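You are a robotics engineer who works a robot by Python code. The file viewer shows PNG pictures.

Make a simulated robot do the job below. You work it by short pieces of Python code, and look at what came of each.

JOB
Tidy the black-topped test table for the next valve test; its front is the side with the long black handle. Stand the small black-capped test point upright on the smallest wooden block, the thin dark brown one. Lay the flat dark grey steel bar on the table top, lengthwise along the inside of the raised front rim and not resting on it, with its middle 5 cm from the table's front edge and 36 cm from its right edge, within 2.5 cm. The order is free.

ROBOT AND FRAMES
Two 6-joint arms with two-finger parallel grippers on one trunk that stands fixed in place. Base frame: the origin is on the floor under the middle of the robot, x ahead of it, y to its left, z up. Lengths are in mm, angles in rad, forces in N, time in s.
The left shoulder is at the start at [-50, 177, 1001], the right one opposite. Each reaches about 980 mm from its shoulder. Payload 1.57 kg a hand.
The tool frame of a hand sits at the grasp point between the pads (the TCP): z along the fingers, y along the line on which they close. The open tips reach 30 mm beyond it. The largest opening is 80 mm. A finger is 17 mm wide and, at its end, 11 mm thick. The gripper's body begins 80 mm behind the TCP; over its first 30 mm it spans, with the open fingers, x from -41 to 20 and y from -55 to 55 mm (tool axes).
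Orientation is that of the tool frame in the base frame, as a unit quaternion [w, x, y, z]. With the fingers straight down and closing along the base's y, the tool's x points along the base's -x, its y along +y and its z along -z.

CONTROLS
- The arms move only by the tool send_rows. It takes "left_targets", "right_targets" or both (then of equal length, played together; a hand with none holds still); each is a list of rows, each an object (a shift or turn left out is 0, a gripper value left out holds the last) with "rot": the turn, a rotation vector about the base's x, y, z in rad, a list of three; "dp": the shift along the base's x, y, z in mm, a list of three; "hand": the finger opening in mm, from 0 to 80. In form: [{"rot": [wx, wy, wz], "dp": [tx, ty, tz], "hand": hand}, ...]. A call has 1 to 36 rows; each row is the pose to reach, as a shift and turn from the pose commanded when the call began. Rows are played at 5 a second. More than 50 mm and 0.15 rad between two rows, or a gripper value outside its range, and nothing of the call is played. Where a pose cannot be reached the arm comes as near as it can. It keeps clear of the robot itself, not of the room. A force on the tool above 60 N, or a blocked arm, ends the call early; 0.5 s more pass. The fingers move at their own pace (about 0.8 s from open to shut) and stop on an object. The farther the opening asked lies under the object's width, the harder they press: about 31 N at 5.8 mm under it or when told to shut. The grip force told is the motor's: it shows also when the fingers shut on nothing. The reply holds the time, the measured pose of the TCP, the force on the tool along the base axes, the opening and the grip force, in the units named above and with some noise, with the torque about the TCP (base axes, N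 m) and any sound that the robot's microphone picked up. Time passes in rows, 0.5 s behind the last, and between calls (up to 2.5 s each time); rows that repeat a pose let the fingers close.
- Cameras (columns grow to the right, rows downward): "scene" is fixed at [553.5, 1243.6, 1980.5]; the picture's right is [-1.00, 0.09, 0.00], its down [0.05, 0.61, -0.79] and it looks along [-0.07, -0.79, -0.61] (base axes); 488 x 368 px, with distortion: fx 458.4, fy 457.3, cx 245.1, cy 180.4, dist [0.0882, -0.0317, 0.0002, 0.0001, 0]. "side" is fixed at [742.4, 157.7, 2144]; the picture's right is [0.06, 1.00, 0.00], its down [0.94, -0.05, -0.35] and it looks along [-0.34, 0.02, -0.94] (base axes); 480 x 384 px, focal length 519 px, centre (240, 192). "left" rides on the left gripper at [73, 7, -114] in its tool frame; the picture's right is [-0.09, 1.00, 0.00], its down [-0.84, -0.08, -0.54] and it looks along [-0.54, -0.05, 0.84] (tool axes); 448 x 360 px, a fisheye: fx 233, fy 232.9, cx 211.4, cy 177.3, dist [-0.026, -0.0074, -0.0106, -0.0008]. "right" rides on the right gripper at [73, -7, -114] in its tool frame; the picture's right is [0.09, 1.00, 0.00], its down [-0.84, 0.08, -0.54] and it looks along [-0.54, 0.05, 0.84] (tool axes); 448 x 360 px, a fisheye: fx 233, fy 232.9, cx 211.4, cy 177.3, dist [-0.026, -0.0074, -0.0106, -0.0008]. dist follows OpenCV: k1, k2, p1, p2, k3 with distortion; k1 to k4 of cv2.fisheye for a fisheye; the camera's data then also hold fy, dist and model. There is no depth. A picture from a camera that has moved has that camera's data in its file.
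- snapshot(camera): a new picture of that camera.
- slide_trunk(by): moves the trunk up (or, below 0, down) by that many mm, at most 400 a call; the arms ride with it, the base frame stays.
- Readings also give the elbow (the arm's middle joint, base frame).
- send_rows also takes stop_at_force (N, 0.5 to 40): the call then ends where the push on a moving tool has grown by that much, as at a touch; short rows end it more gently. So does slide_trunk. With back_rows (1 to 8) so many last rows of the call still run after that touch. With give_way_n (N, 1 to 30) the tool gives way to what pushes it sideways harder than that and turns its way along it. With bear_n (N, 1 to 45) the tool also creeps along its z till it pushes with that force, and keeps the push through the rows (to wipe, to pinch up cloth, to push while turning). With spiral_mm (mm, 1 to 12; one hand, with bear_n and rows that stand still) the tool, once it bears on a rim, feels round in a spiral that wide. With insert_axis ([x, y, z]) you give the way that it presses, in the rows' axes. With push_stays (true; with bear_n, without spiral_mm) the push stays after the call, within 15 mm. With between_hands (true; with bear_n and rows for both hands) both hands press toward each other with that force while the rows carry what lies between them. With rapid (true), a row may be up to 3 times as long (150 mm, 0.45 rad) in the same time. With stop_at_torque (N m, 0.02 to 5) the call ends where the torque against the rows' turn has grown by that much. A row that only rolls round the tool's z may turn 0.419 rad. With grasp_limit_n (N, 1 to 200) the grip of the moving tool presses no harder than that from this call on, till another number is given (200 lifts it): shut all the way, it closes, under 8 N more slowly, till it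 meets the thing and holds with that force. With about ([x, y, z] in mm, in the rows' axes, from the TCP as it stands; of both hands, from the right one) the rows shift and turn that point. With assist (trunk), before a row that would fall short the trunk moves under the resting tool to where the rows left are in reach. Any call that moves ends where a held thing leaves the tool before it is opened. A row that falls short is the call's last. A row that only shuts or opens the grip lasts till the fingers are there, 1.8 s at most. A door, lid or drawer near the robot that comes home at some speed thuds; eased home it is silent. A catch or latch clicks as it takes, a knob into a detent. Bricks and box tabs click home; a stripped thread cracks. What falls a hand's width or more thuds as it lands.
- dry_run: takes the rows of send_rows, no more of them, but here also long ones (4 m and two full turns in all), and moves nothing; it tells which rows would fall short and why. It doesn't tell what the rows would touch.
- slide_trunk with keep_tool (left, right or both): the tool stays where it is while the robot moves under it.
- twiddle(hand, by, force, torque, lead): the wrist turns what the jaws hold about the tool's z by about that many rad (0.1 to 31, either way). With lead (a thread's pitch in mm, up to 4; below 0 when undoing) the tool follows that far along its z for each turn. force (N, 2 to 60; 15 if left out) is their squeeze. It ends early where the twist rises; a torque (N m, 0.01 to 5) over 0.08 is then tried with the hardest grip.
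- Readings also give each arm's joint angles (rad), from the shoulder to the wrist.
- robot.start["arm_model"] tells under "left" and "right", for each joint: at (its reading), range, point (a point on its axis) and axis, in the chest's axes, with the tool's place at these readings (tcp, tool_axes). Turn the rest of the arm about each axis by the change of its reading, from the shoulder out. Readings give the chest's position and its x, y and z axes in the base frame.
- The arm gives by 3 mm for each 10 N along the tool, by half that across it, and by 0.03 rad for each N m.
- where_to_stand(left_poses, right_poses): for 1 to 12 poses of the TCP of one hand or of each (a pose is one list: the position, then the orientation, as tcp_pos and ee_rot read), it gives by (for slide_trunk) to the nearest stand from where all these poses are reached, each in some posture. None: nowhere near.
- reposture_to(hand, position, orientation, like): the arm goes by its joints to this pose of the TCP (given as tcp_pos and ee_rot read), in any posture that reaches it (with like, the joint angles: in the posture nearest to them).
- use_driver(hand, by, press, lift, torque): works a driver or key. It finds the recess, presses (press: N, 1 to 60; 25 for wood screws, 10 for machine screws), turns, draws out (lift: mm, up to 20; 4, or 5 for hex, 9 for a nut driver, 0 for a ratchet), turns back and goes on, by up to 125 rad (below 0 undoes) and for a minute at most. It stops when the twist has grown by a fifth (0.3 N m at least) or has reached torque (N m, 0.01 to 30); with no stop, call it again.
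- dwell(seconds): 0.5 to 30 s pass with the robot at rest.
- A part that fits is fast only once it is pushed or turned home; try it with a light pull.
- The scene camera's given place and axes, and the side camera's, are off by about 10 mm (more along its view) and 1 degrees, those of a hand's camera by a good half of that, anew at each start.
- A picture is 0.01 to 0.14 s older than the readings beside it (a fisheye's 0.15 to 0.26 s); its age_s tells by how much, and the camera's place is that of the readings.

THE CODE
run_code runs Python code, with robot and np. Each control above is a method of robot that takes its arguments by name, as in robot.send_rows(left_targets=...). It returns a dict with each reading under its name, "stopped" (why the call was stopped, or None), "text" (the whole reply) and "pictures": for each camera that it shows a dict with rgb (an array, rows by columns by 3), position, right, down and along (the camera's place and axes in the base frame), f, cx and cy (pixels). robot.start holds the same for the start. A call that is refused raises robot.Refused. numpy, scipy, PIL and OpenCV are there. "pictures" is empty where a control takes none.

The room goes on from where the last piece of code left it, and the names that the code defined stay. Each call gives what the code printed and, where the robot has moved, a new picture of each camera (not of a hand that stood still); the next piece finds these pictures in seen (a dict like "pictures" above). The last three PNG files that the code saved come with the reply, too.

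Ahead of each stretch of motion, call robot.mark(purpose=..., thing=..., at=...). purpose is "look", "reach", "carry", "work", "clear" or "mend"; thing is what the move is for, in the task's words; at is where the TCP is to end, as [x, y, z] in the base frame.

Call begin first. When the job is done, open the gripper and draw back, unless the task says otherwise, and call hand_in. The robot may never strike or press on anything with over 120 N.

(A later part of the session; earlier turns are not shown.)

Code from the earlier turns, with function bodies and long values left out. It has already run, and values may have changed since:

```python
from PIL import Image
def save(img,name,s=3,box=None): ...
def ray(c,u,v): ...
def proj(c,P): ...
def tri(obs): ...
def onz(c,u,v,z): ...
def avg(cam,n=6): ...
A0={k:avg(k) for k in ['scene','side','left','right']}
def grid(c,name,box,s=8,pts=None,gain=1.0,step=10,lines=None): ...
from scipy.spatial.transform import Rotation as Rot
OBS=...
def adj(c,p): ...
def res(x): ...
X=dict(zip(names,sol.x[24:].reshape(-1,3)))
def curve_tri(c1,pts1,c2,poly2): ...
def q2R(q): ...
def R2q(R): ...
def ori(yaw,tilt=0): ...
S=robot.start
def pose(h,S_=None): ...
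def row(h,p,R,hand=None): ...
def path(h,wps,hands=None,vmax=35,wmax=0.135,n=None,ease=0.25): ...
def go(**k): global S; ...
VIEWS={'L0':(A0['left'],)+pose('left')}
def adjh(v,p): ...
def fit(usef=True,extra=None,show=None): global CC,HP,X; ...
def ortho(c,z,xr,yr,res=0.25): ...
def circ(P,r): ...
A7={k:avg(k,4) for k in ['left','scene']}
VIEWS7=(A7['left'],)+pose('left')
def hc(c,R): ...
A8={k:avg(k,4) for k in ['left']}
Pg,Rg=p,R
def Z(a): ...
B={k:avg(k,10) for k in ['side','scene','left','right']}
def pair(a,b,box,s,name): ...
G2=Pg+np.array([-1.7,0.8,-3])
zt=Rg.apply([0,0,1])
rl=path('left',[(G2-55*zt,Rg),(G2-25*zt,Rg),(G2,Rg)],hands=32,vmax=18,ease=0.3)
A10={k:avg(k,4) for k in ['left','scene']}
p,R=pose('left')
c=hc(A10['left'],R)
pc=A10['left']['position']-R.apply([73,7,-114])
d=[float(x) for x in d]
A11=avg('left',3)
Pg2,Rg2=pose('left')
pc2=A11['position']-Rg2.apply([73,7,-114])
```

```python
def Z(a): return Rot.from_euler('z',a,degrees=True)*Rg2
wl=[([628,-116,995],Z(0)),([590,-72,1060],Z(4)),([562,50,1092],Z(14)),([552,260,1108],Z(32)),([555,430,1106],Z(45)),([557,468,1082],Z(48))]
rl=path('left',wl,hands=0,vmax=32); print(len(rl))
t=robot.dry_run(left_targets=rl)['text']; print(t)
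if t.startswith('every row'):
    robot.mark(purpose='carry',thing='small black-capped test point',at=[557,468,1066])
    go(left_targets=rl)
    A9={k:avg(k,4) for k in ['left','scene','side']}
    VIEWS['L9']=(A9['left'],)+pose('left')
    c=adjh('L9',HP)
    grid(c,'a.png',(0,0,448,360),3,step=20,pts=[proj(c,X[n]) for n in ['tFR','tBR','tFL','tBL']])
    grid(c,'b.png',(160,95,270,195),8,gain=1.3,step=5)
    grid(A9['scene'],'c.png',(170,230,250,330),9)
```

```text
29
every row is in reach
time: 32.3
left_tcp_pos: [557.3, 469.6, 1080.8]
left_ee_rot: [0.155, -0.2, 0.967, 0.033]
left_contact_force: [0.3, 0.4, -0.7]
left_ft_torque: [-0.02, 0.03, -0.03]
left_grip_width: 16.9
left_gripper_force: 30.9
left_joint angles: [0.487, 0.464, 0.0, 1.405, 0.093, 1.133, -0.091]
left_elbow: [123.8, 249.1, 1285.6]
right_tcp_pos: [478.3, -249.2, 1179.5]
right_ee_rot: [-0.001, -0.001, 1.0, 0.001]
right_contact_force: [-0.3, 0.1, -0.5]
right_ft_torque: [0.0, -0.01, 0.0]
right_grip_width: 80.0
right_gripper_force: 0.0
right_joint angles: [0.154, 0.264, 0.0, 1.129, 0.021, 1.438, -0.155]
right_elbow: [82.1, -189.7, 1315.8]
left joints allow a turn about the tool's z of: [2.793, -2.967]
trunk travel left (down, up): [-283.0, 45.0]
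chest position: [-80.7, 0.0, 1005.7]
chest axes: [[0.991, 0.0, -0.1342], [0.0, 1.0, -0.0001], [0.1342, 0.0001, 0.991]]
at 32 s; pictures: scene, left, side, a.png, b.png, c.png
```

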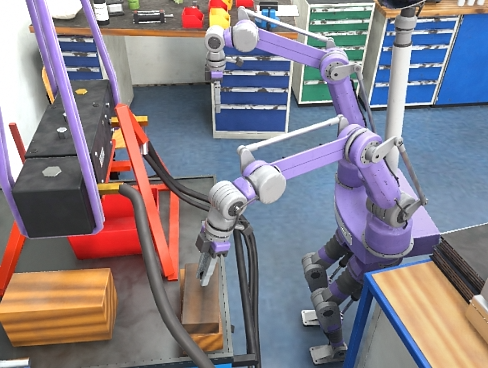

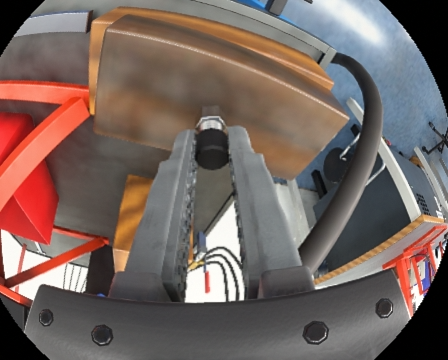

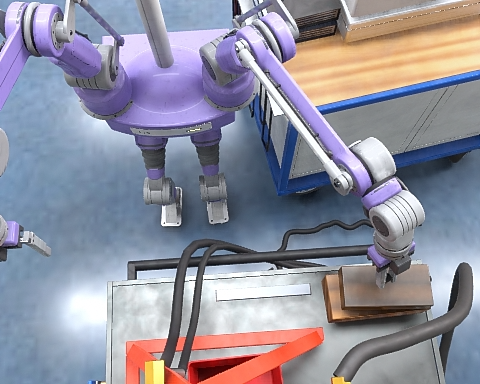

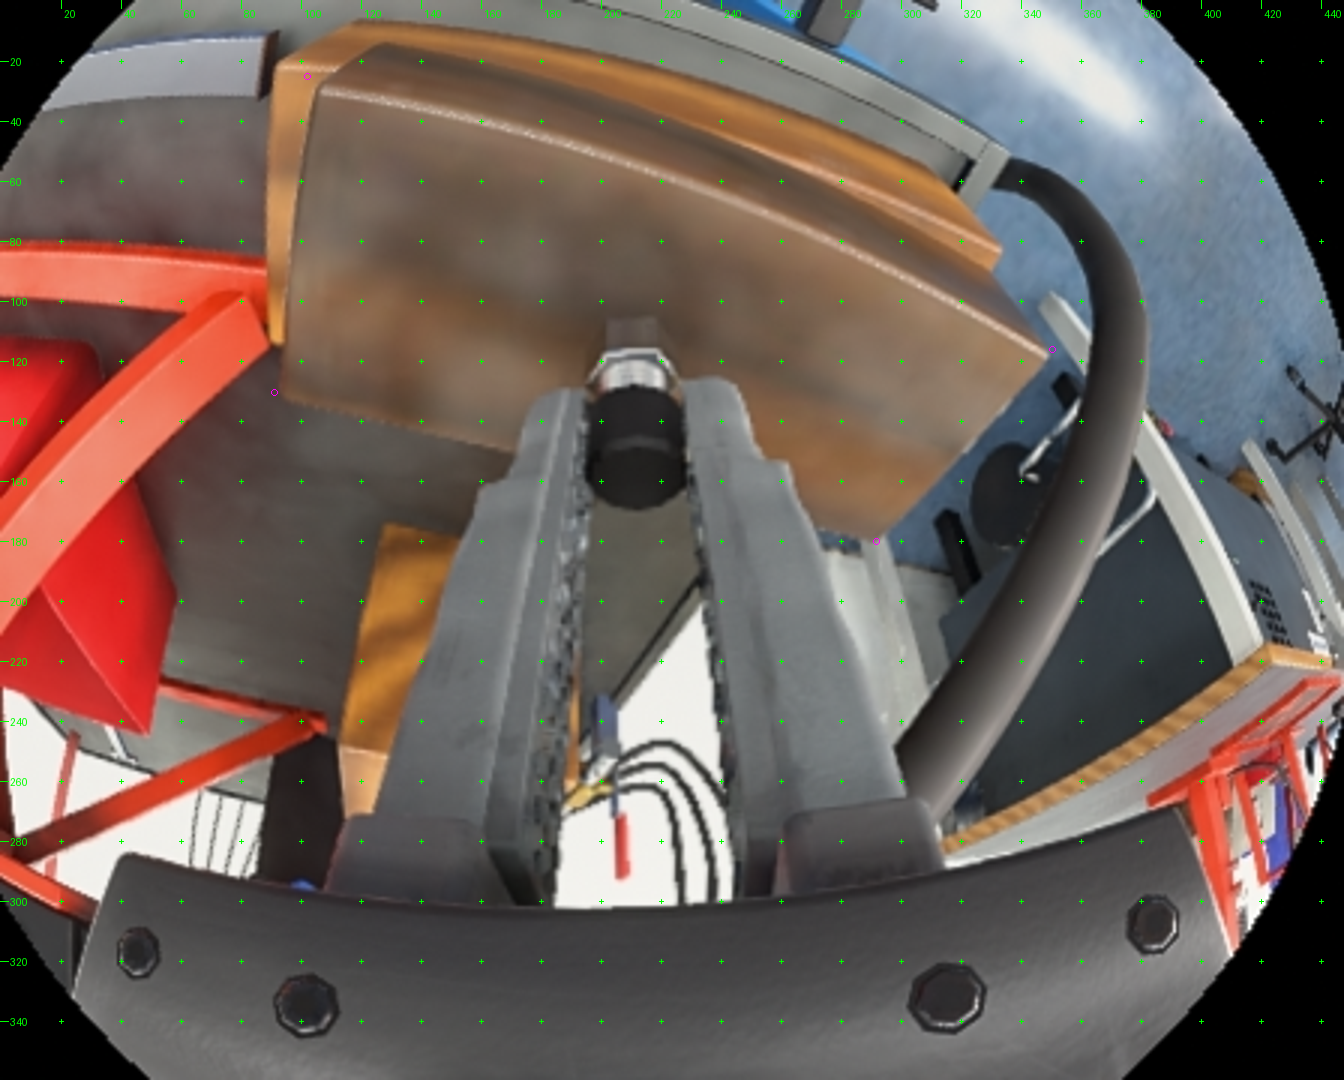

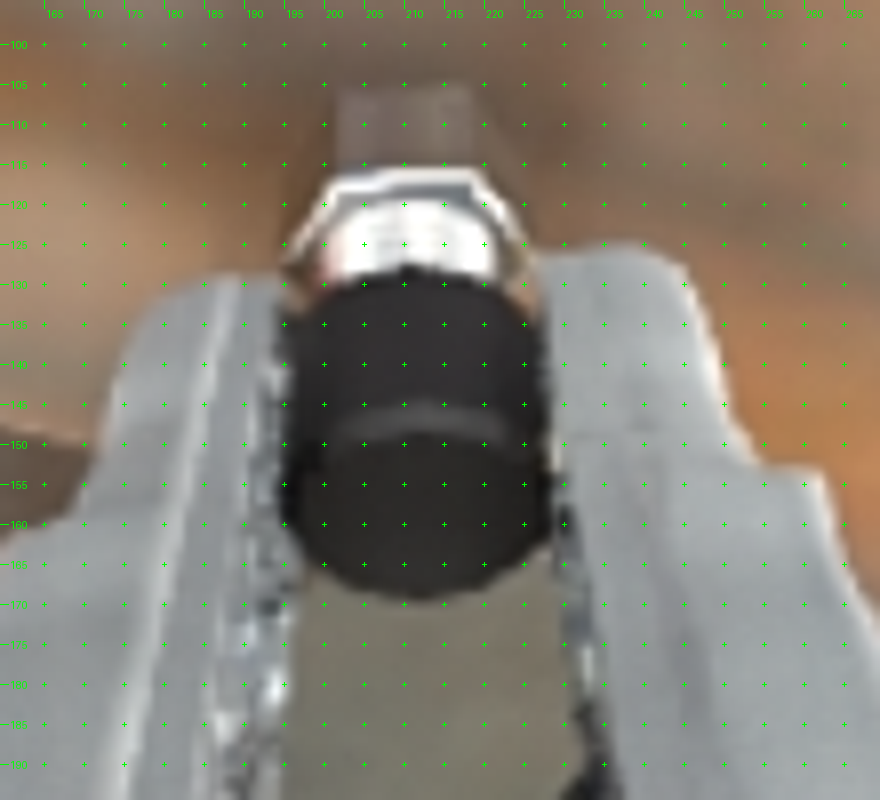

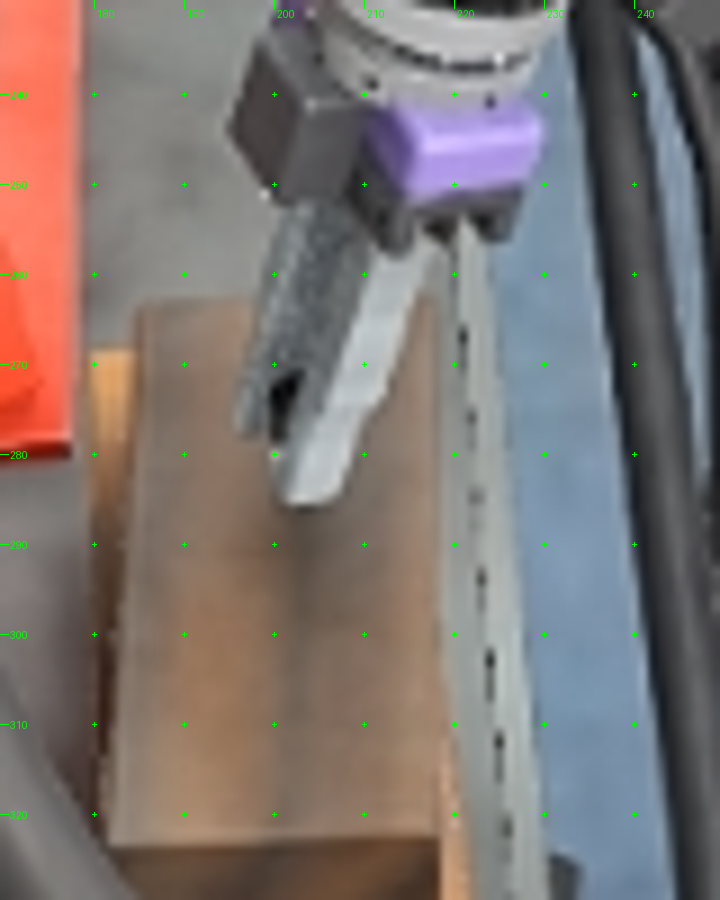

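```python
c=adjh('L9',HP)
grid(c,'a.png',(20,200,160,310),9,gain=2.2)
grid(A0['left'],'b.png',(230,220,350,310),9,gain=2.2)
for uv in [(90,250),(111,246),(88,297),(108,295),(108,240),(70,260)]:
    o,d=ray(c,*uv); print(uv,d.round(2),onz(c,*uv,910).round(),(o+d*(1250-o[0])/d[0]).round())
for n,uv in dict(tFR=(106.5,28.5),tBR=(93.5,133),tFL=(349,118),tBL=(292,180)).items(): OBS[n]['L9']=uv
OBS['FL']['L9']=(336,50)
fit(True,show=['FR','FL','tFR','tBR','tFL','tBL','cap','rFR','lFRb'])
```

```text
(90, 250) [ 0.94 -0.2  -0.29] [1267.  268.  910.] [1250.  272.  915.]
(111, 246) [ 0.94 -0.12 -0.33] [1177.  352.  910.] [1250.  343.  885.]
(88, 297) [ 0.98 -0.19 -0.09] [2999.  -47.  910.] [1250.  290. 1080.]
(108, 295) [ 0.99 -0.11 -0.12] [2432.  228.  910.] [1250.  356. 1058.]
(108, 240) [ 0.93 -0.13 -0.35] [1129.  346.  910.] [1250.  329.  865.]
(70, 260) [ 0.93 -0.28 -0.22] [1492.  135.  910.] [1250.  207.  968.]
39.804690034908084 134
[[  0.8815  -2.5437  -4.5633   0.0134   0.017   -0.0209]
 [  4.3595   4.0327  -2.611   -0.0077   0.0022  -0.0121]
 [  0.0636   0.8539  -5.1428   0.0137   0.0089   0.0018]
 [-16.5283  -1.3891  16.7186   0.0043  -0.0039  -0.0025]
 [ -0.1884   0.2386   0.3756  -0.001   -0.0004  -0.0008]
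 [  0.9042  -0.349   -0.4225   0.0001  -0.0012   0.0015]
 [ -0.      -0.      -0.      -0.      -0.       0.    ]
 [ -0.2771   0.3387  -0.3178   0.0003   0.0007   0.0003]
 [ -0.4395  -0.2793   0.432    0.0011   0.0006  -0.0006]]
FR [ 494.9 -146.7  912.5] [1.  1.2 1.5]
FL [494.8 604.9 912.5] [1.2 1.5 1.5]
tFR [ 519.3  391.4 1020.1] [0.8 0.7 1.1]
tBR [ 607.2  385.8 1020.4] [0.9 0.8 1.1]
tFL [ 529.2  578.5 1020.2] [1.  1.3 1.1]
tBL [ 616.3  573.9 1020.2] [1.2 1.3 1.1]
lFRb [528.6 360.5 910.4] [1.  1.3 2.4]
rFR [ 635.6 -101.5  916.4] [1.  0.9 1.5]
cap [ 640.1 -123.2  941.9] [1.  1.  1.4]
at 32 s; pictures: a.png, b.png
```

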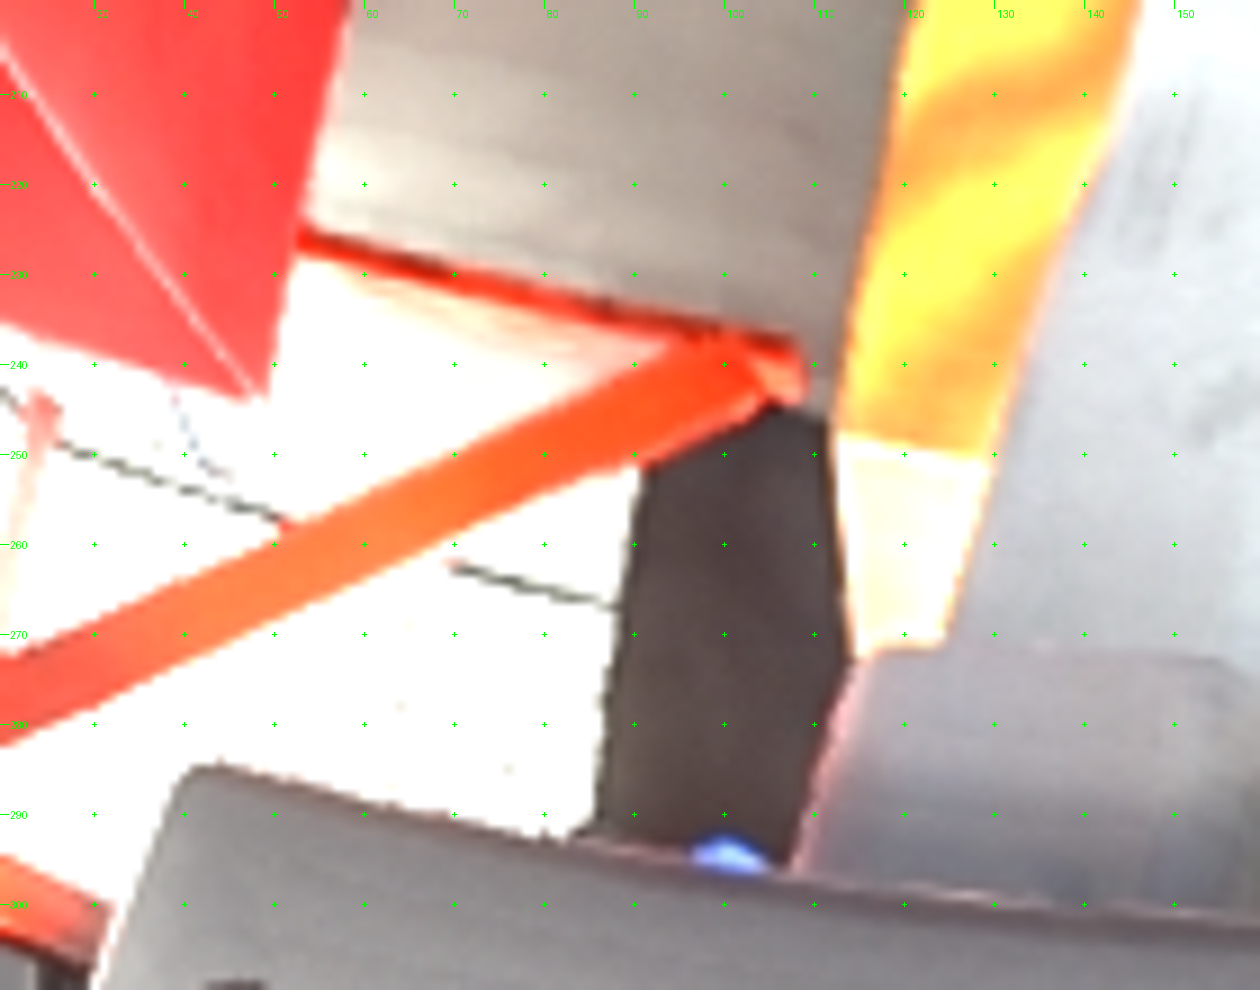

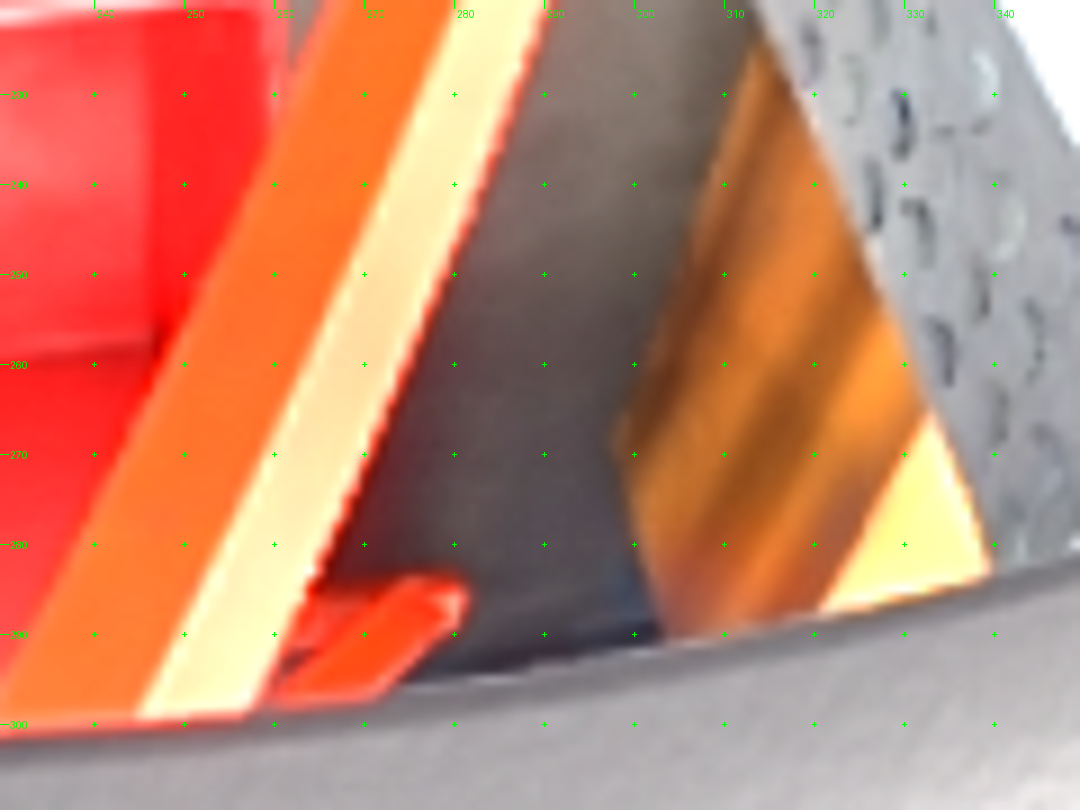

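```python
robot.mark(purpose='carry',thing='small black-capped test point',at=[558,470,1067])
go(left_targets=[dict(dp=[1,0.5,-z],hand=0) for z in (4,8,10.5,12,13.2,14.4,15.6,16.8,18,19.2,20.4)],stop_at_force=2.5)
A13={k:avg(k,3) for k in ['left','scene']}
grid(A13['left'],'b.png',(160,95,270,195),8,gain=1.3,step=5)
grid(A13['scene'],'c.png',(175,250,230,310),12)
```

```text
time: 34.2
left_tcp_pos: [559.6, 467.8, 1069.4]
left_ee_rot: [0.155, -0.2, 0.967, 0.033]
left_contact_force: [0.0, -0.2, -0.4]
left_ft_torque: [0.01, 0.02, 0.02]
left_grip_width: 16.9
left_gripper_force: 30.7
left_joint angles: [0.483, 0.464, 0.0, 1.443, 0.091, 1.133, -0.087]
left_elbow: [126.5, 247.6, 1287.8]
right_tcp_pos: [478.2, -249.3, 1179.4]
right_ee_rot: [-0.001, -0.001, 1.0, 0.001]
right_contact_force: [-0.6, 0.0, 0.2]
right_ft_torque: [-0.01, 0.0, 0.01]
right_grip_width: 80.0
right_gripper_force: 0.1
right_joint angles: [0.154, 0.264, 0.0, 1.129, 0.021, 1.438, -0.155]
right_elbow: [82.1, -189.7, 1315.8]
left joints allow a turn about the tool's z of: [2.793, -2.967]
trunk travel left (down, up): [-283.0, 45.0]
chest position: [-80.7, -0.1, 1005.7]
chest axes: [[0.991, 0.0, -0.1341], [0.0, 1.0, 0.0], [0.1341, 0.0, 0.991]]
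stopped in row 7 (left hand): the force on the tool changed by as much as was asked; the commanded pose now lies on the row's line, as far along as the tool got
at 34 s; pictures: scene, left, side, b.png, c.png
```

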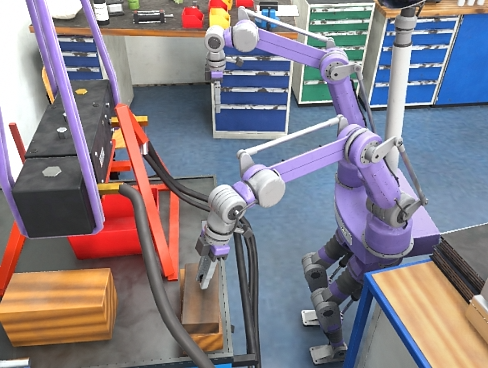

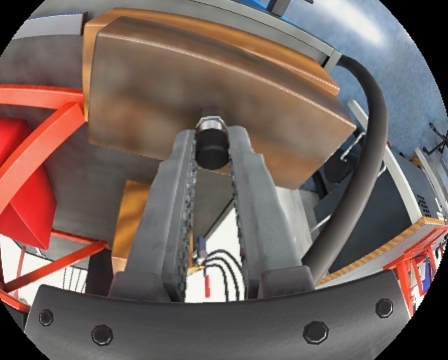

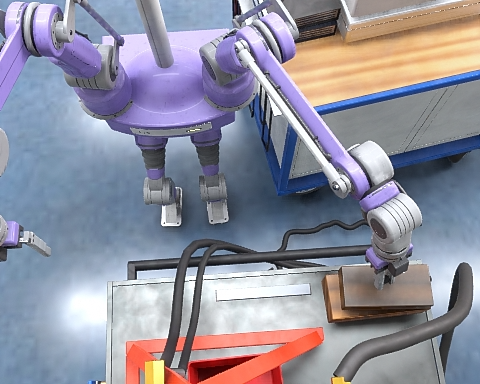

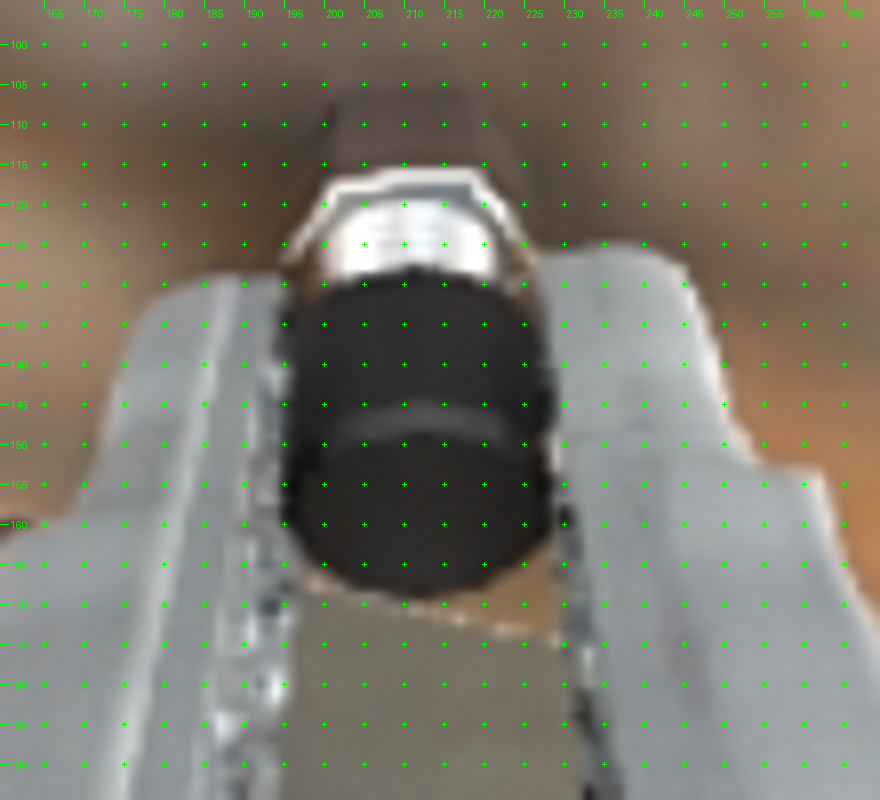

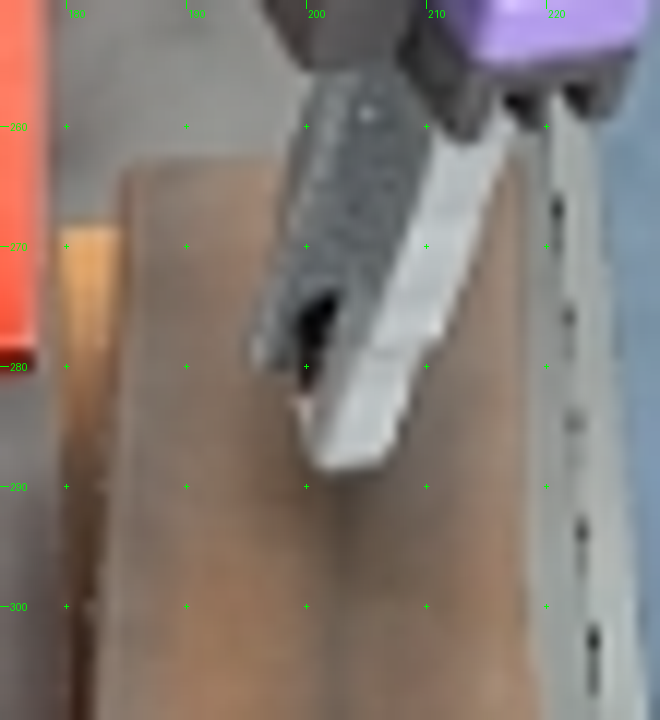

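```python
robot.mark(purpose='clear',thing='small black-capped test point',at=[500,440,1170])
go(left_targets=[dict(dp=[0,0,-0.6],hand=0),dict(dp=[0,0,-0.6],hand=45)])
A14={k:avg(k,3) for k in ['left','scene']}
grid(A14['left'],'b.png',(160,95,270,195),8,gain=1.3,step=5)
```

```text
time: 35.1
left_tcp_pos: [559.6, 467.8, 1069.4]
left_ee_rot: [0.155, -0.2, 0.967, 0.033]
left_contact_force: [-0.3, 0.0, -0.3]
left_ft_torque: [-0.03, 0.0, 0.04]
left_grip_width: 45.0
left_gripper_force: 0.1
left_joint angles: [0.483, 0.464, 0.0, 1.443, 0.091, 1.133, -0.087]
left_elbow: [126.5, 247.6, 1287.8]
right_tcp_pos: [478.2, -249.3, 1179.5]
right_ee_rot: [-0.001, -0.001, 1.0, 0.001]
right_contact_force: [0.1, -0.4, -0.8]
right_ft_torque: [-0.02, 0.01, 0.01]
right_grip_width: 80.0
right_gripper_force: 0.1
right_joint angles: [0.154, 0.264, 0.0, 1.129, 0.021, 1.438, -0.155]
right_elbow: [82.1, -189.7, 1315.8]
left joints allow a turn about the tool's z of: [2.793, -2.967]
trunk travel left (down, up): [-283.0, 45.0]
chest position: [-80.7, -0.1, 1005.7]
chest axes: [[0.991, 0.0, -0.1341], [0.0, 1.0, 0.0], [0.1341, 0.0, 0.991]]
at 35 s; pictures: scene, left, side, b.png
```

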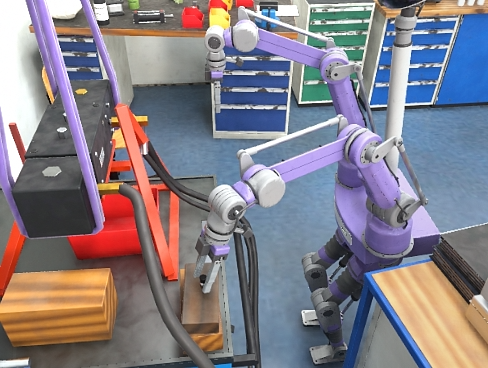

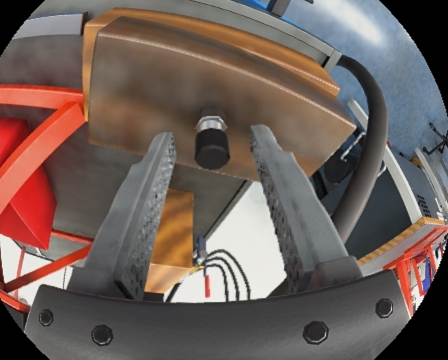

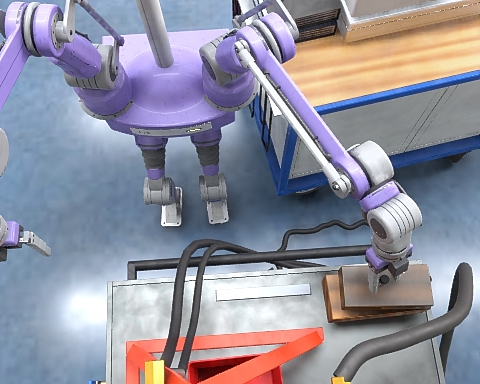

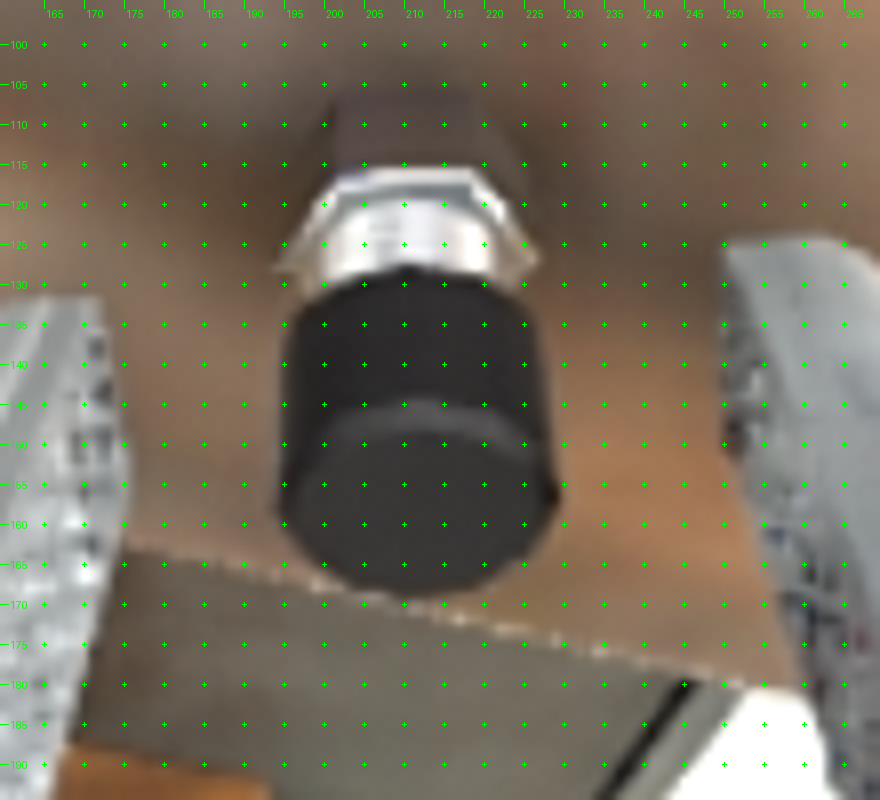

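```python
p,R=pose('left'); zt=R.apply([0,0,1])
end=np.array([495,439,1190.])
robot.mark(purpose='clear',thing='small black-capped test point',at=[float(x) for x in end])
go(left_targets=path('left',[(p-50*zt,R),(end,R)],hands=80,vmax=26))
E={k:avg(k,6) for k in ['left','scene','side']}
grid(E['side'],'a.png',(195,240,445,330),6)
grid(E['scene'],'b.png',(160,200,260,368),7)
d=np.abs(E['scene']['rgb']-A0['scene']['rgb'])*3; d2=np.abs(E['side']['rgb']-A0['side']['rgb'])*3
save(np.clip(np.hstack([d,d2[16:]]),0,255),'c.png',1)
cs_=CC['side']
b=[onz(cs_,*uv,X['bFL'][2]) for uv in [(215.7,289.3),(216.1,300.3),(310,293.8)]]
mid=(b[0]+b[2])/2
e=X['FL']-X['FR']; e/=np.linalg.norm(e); print(np.round(b,1),'along',(mid-X['FR'])@e,'from front',np.cross(mid-X['FR'],e)[2])
```

```text
time: 37.0
left_tcp_pos: [492.8, 439.4, 1188.9]
left_ee_rot: [0.156, -0.2, 0.967, 0.033]
left_contact_force: [0.3, -0.2, -0.2]
left_ft_torque: [0.0, 0.0, -0.01]
left_grip_width: 79.9
left_gripper_force: 0.0
left_joint angles: [0.508, 0.272, 0.0, 1.161, 0.101, 1.134, -0.113]
left_elbow: [74.9, 221.1, 1320.7]
right_tcp_pos: [478.1, -249.3, 1179.5]
right_ee_rot: [-0.001, -0.001, 1.0, 0.001]
right_contact_force: [0.8, 0.1, 0.6]
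right_ft_torque: [0.01, -0.02, 0.0]
right_grip_width: 80.0
right_gripper_force: 0.1
right_joint angles: [0.154, 0.264, 0.0, 1.129, 0.021, 1.438, -0.155]
right_elbow: [82.1, -189.7, 1315.8]
left joints allow a turn about the tool's z of: [2.793, -2.967]
trunk travel left (down, up): [-283.0, 45.0]
chest position: [-80.8, -0.1, 1005.7]
chest axes: [[0.991, 0.0, -0.134], [0.0, 1.0, 0.0], [0.134, 0.0, 0.991]]
[[533.3 109.9 917.9]
 [558.9 109.5 917.9]
 [559.6 329.6 917.9]] along 366.45520380305294 from front 51.57775270800105
at 37 s; pictures: scene, left, side, a.png, b.png, c.png
```

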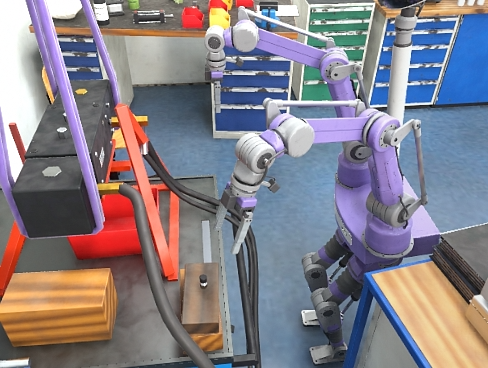

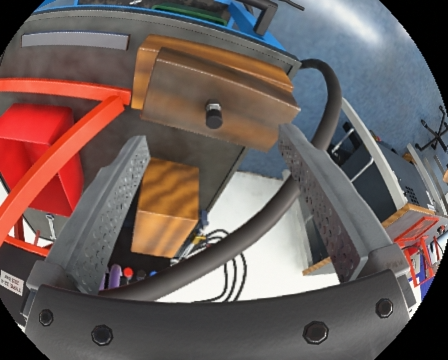

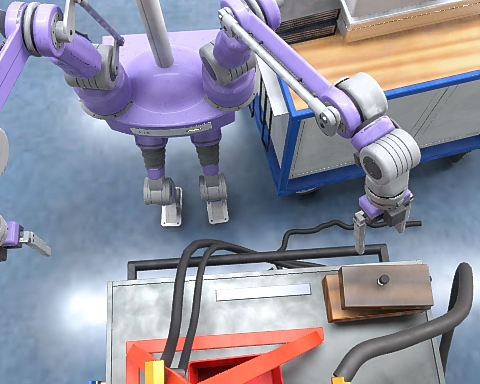

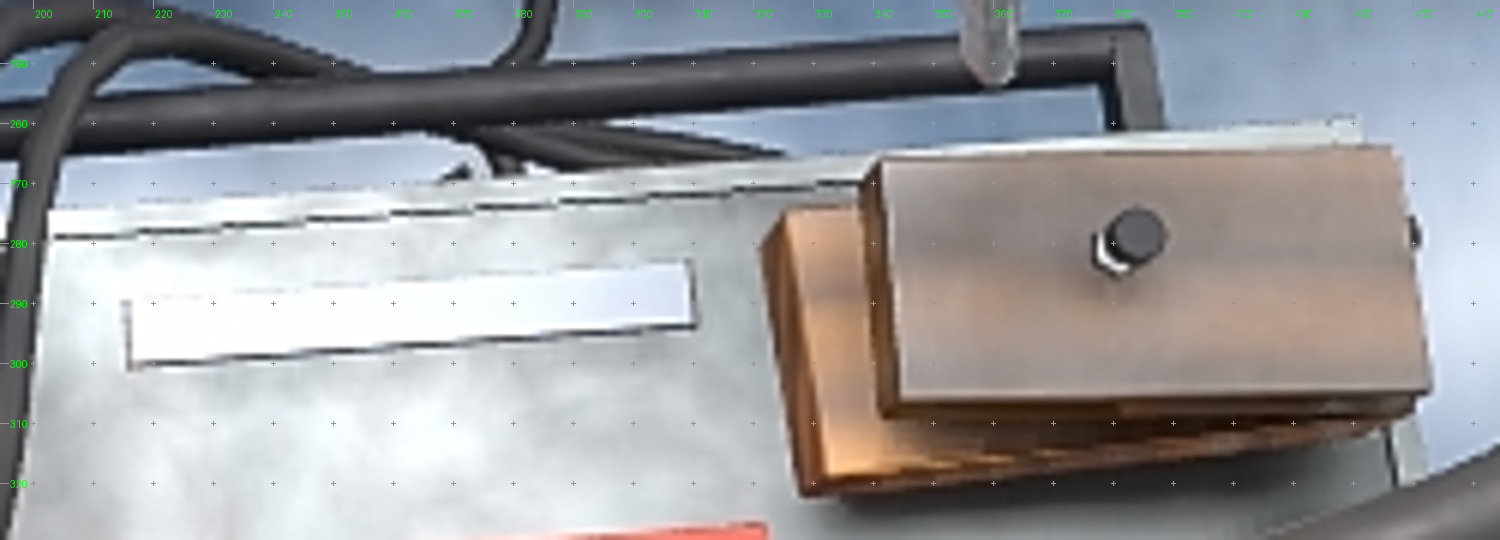

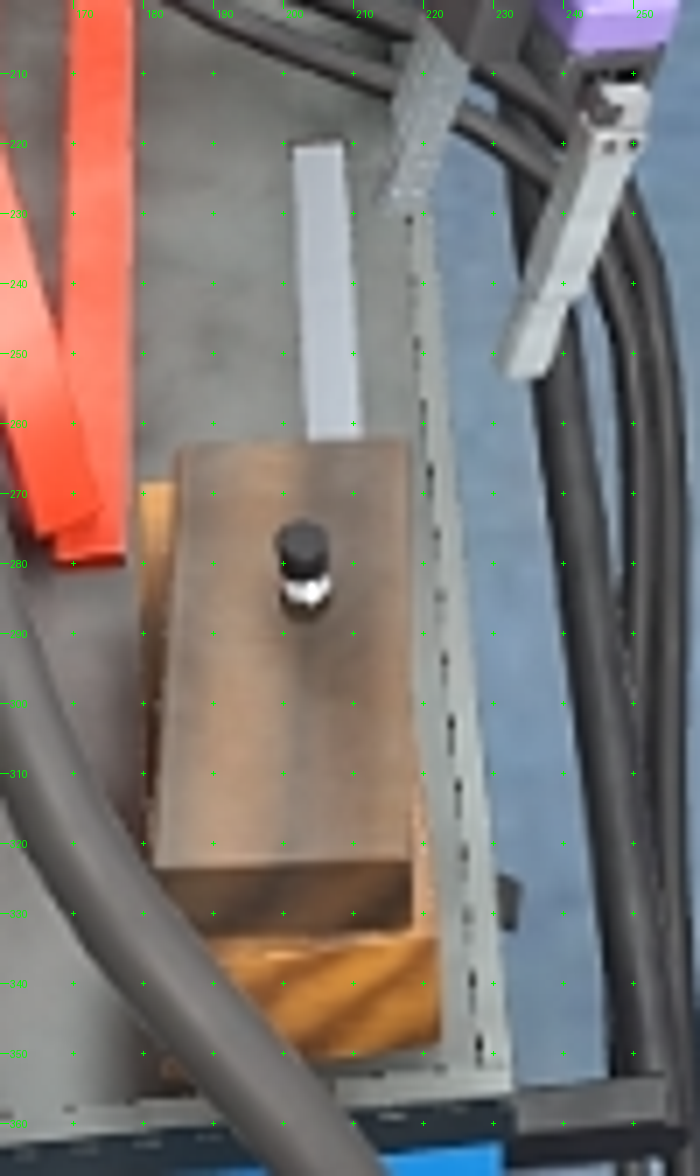

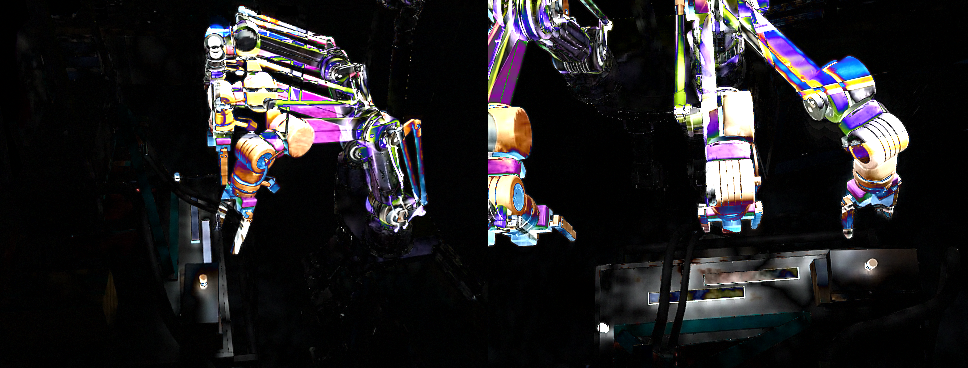

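Request:
hand_in()

```text
Handed in.
```

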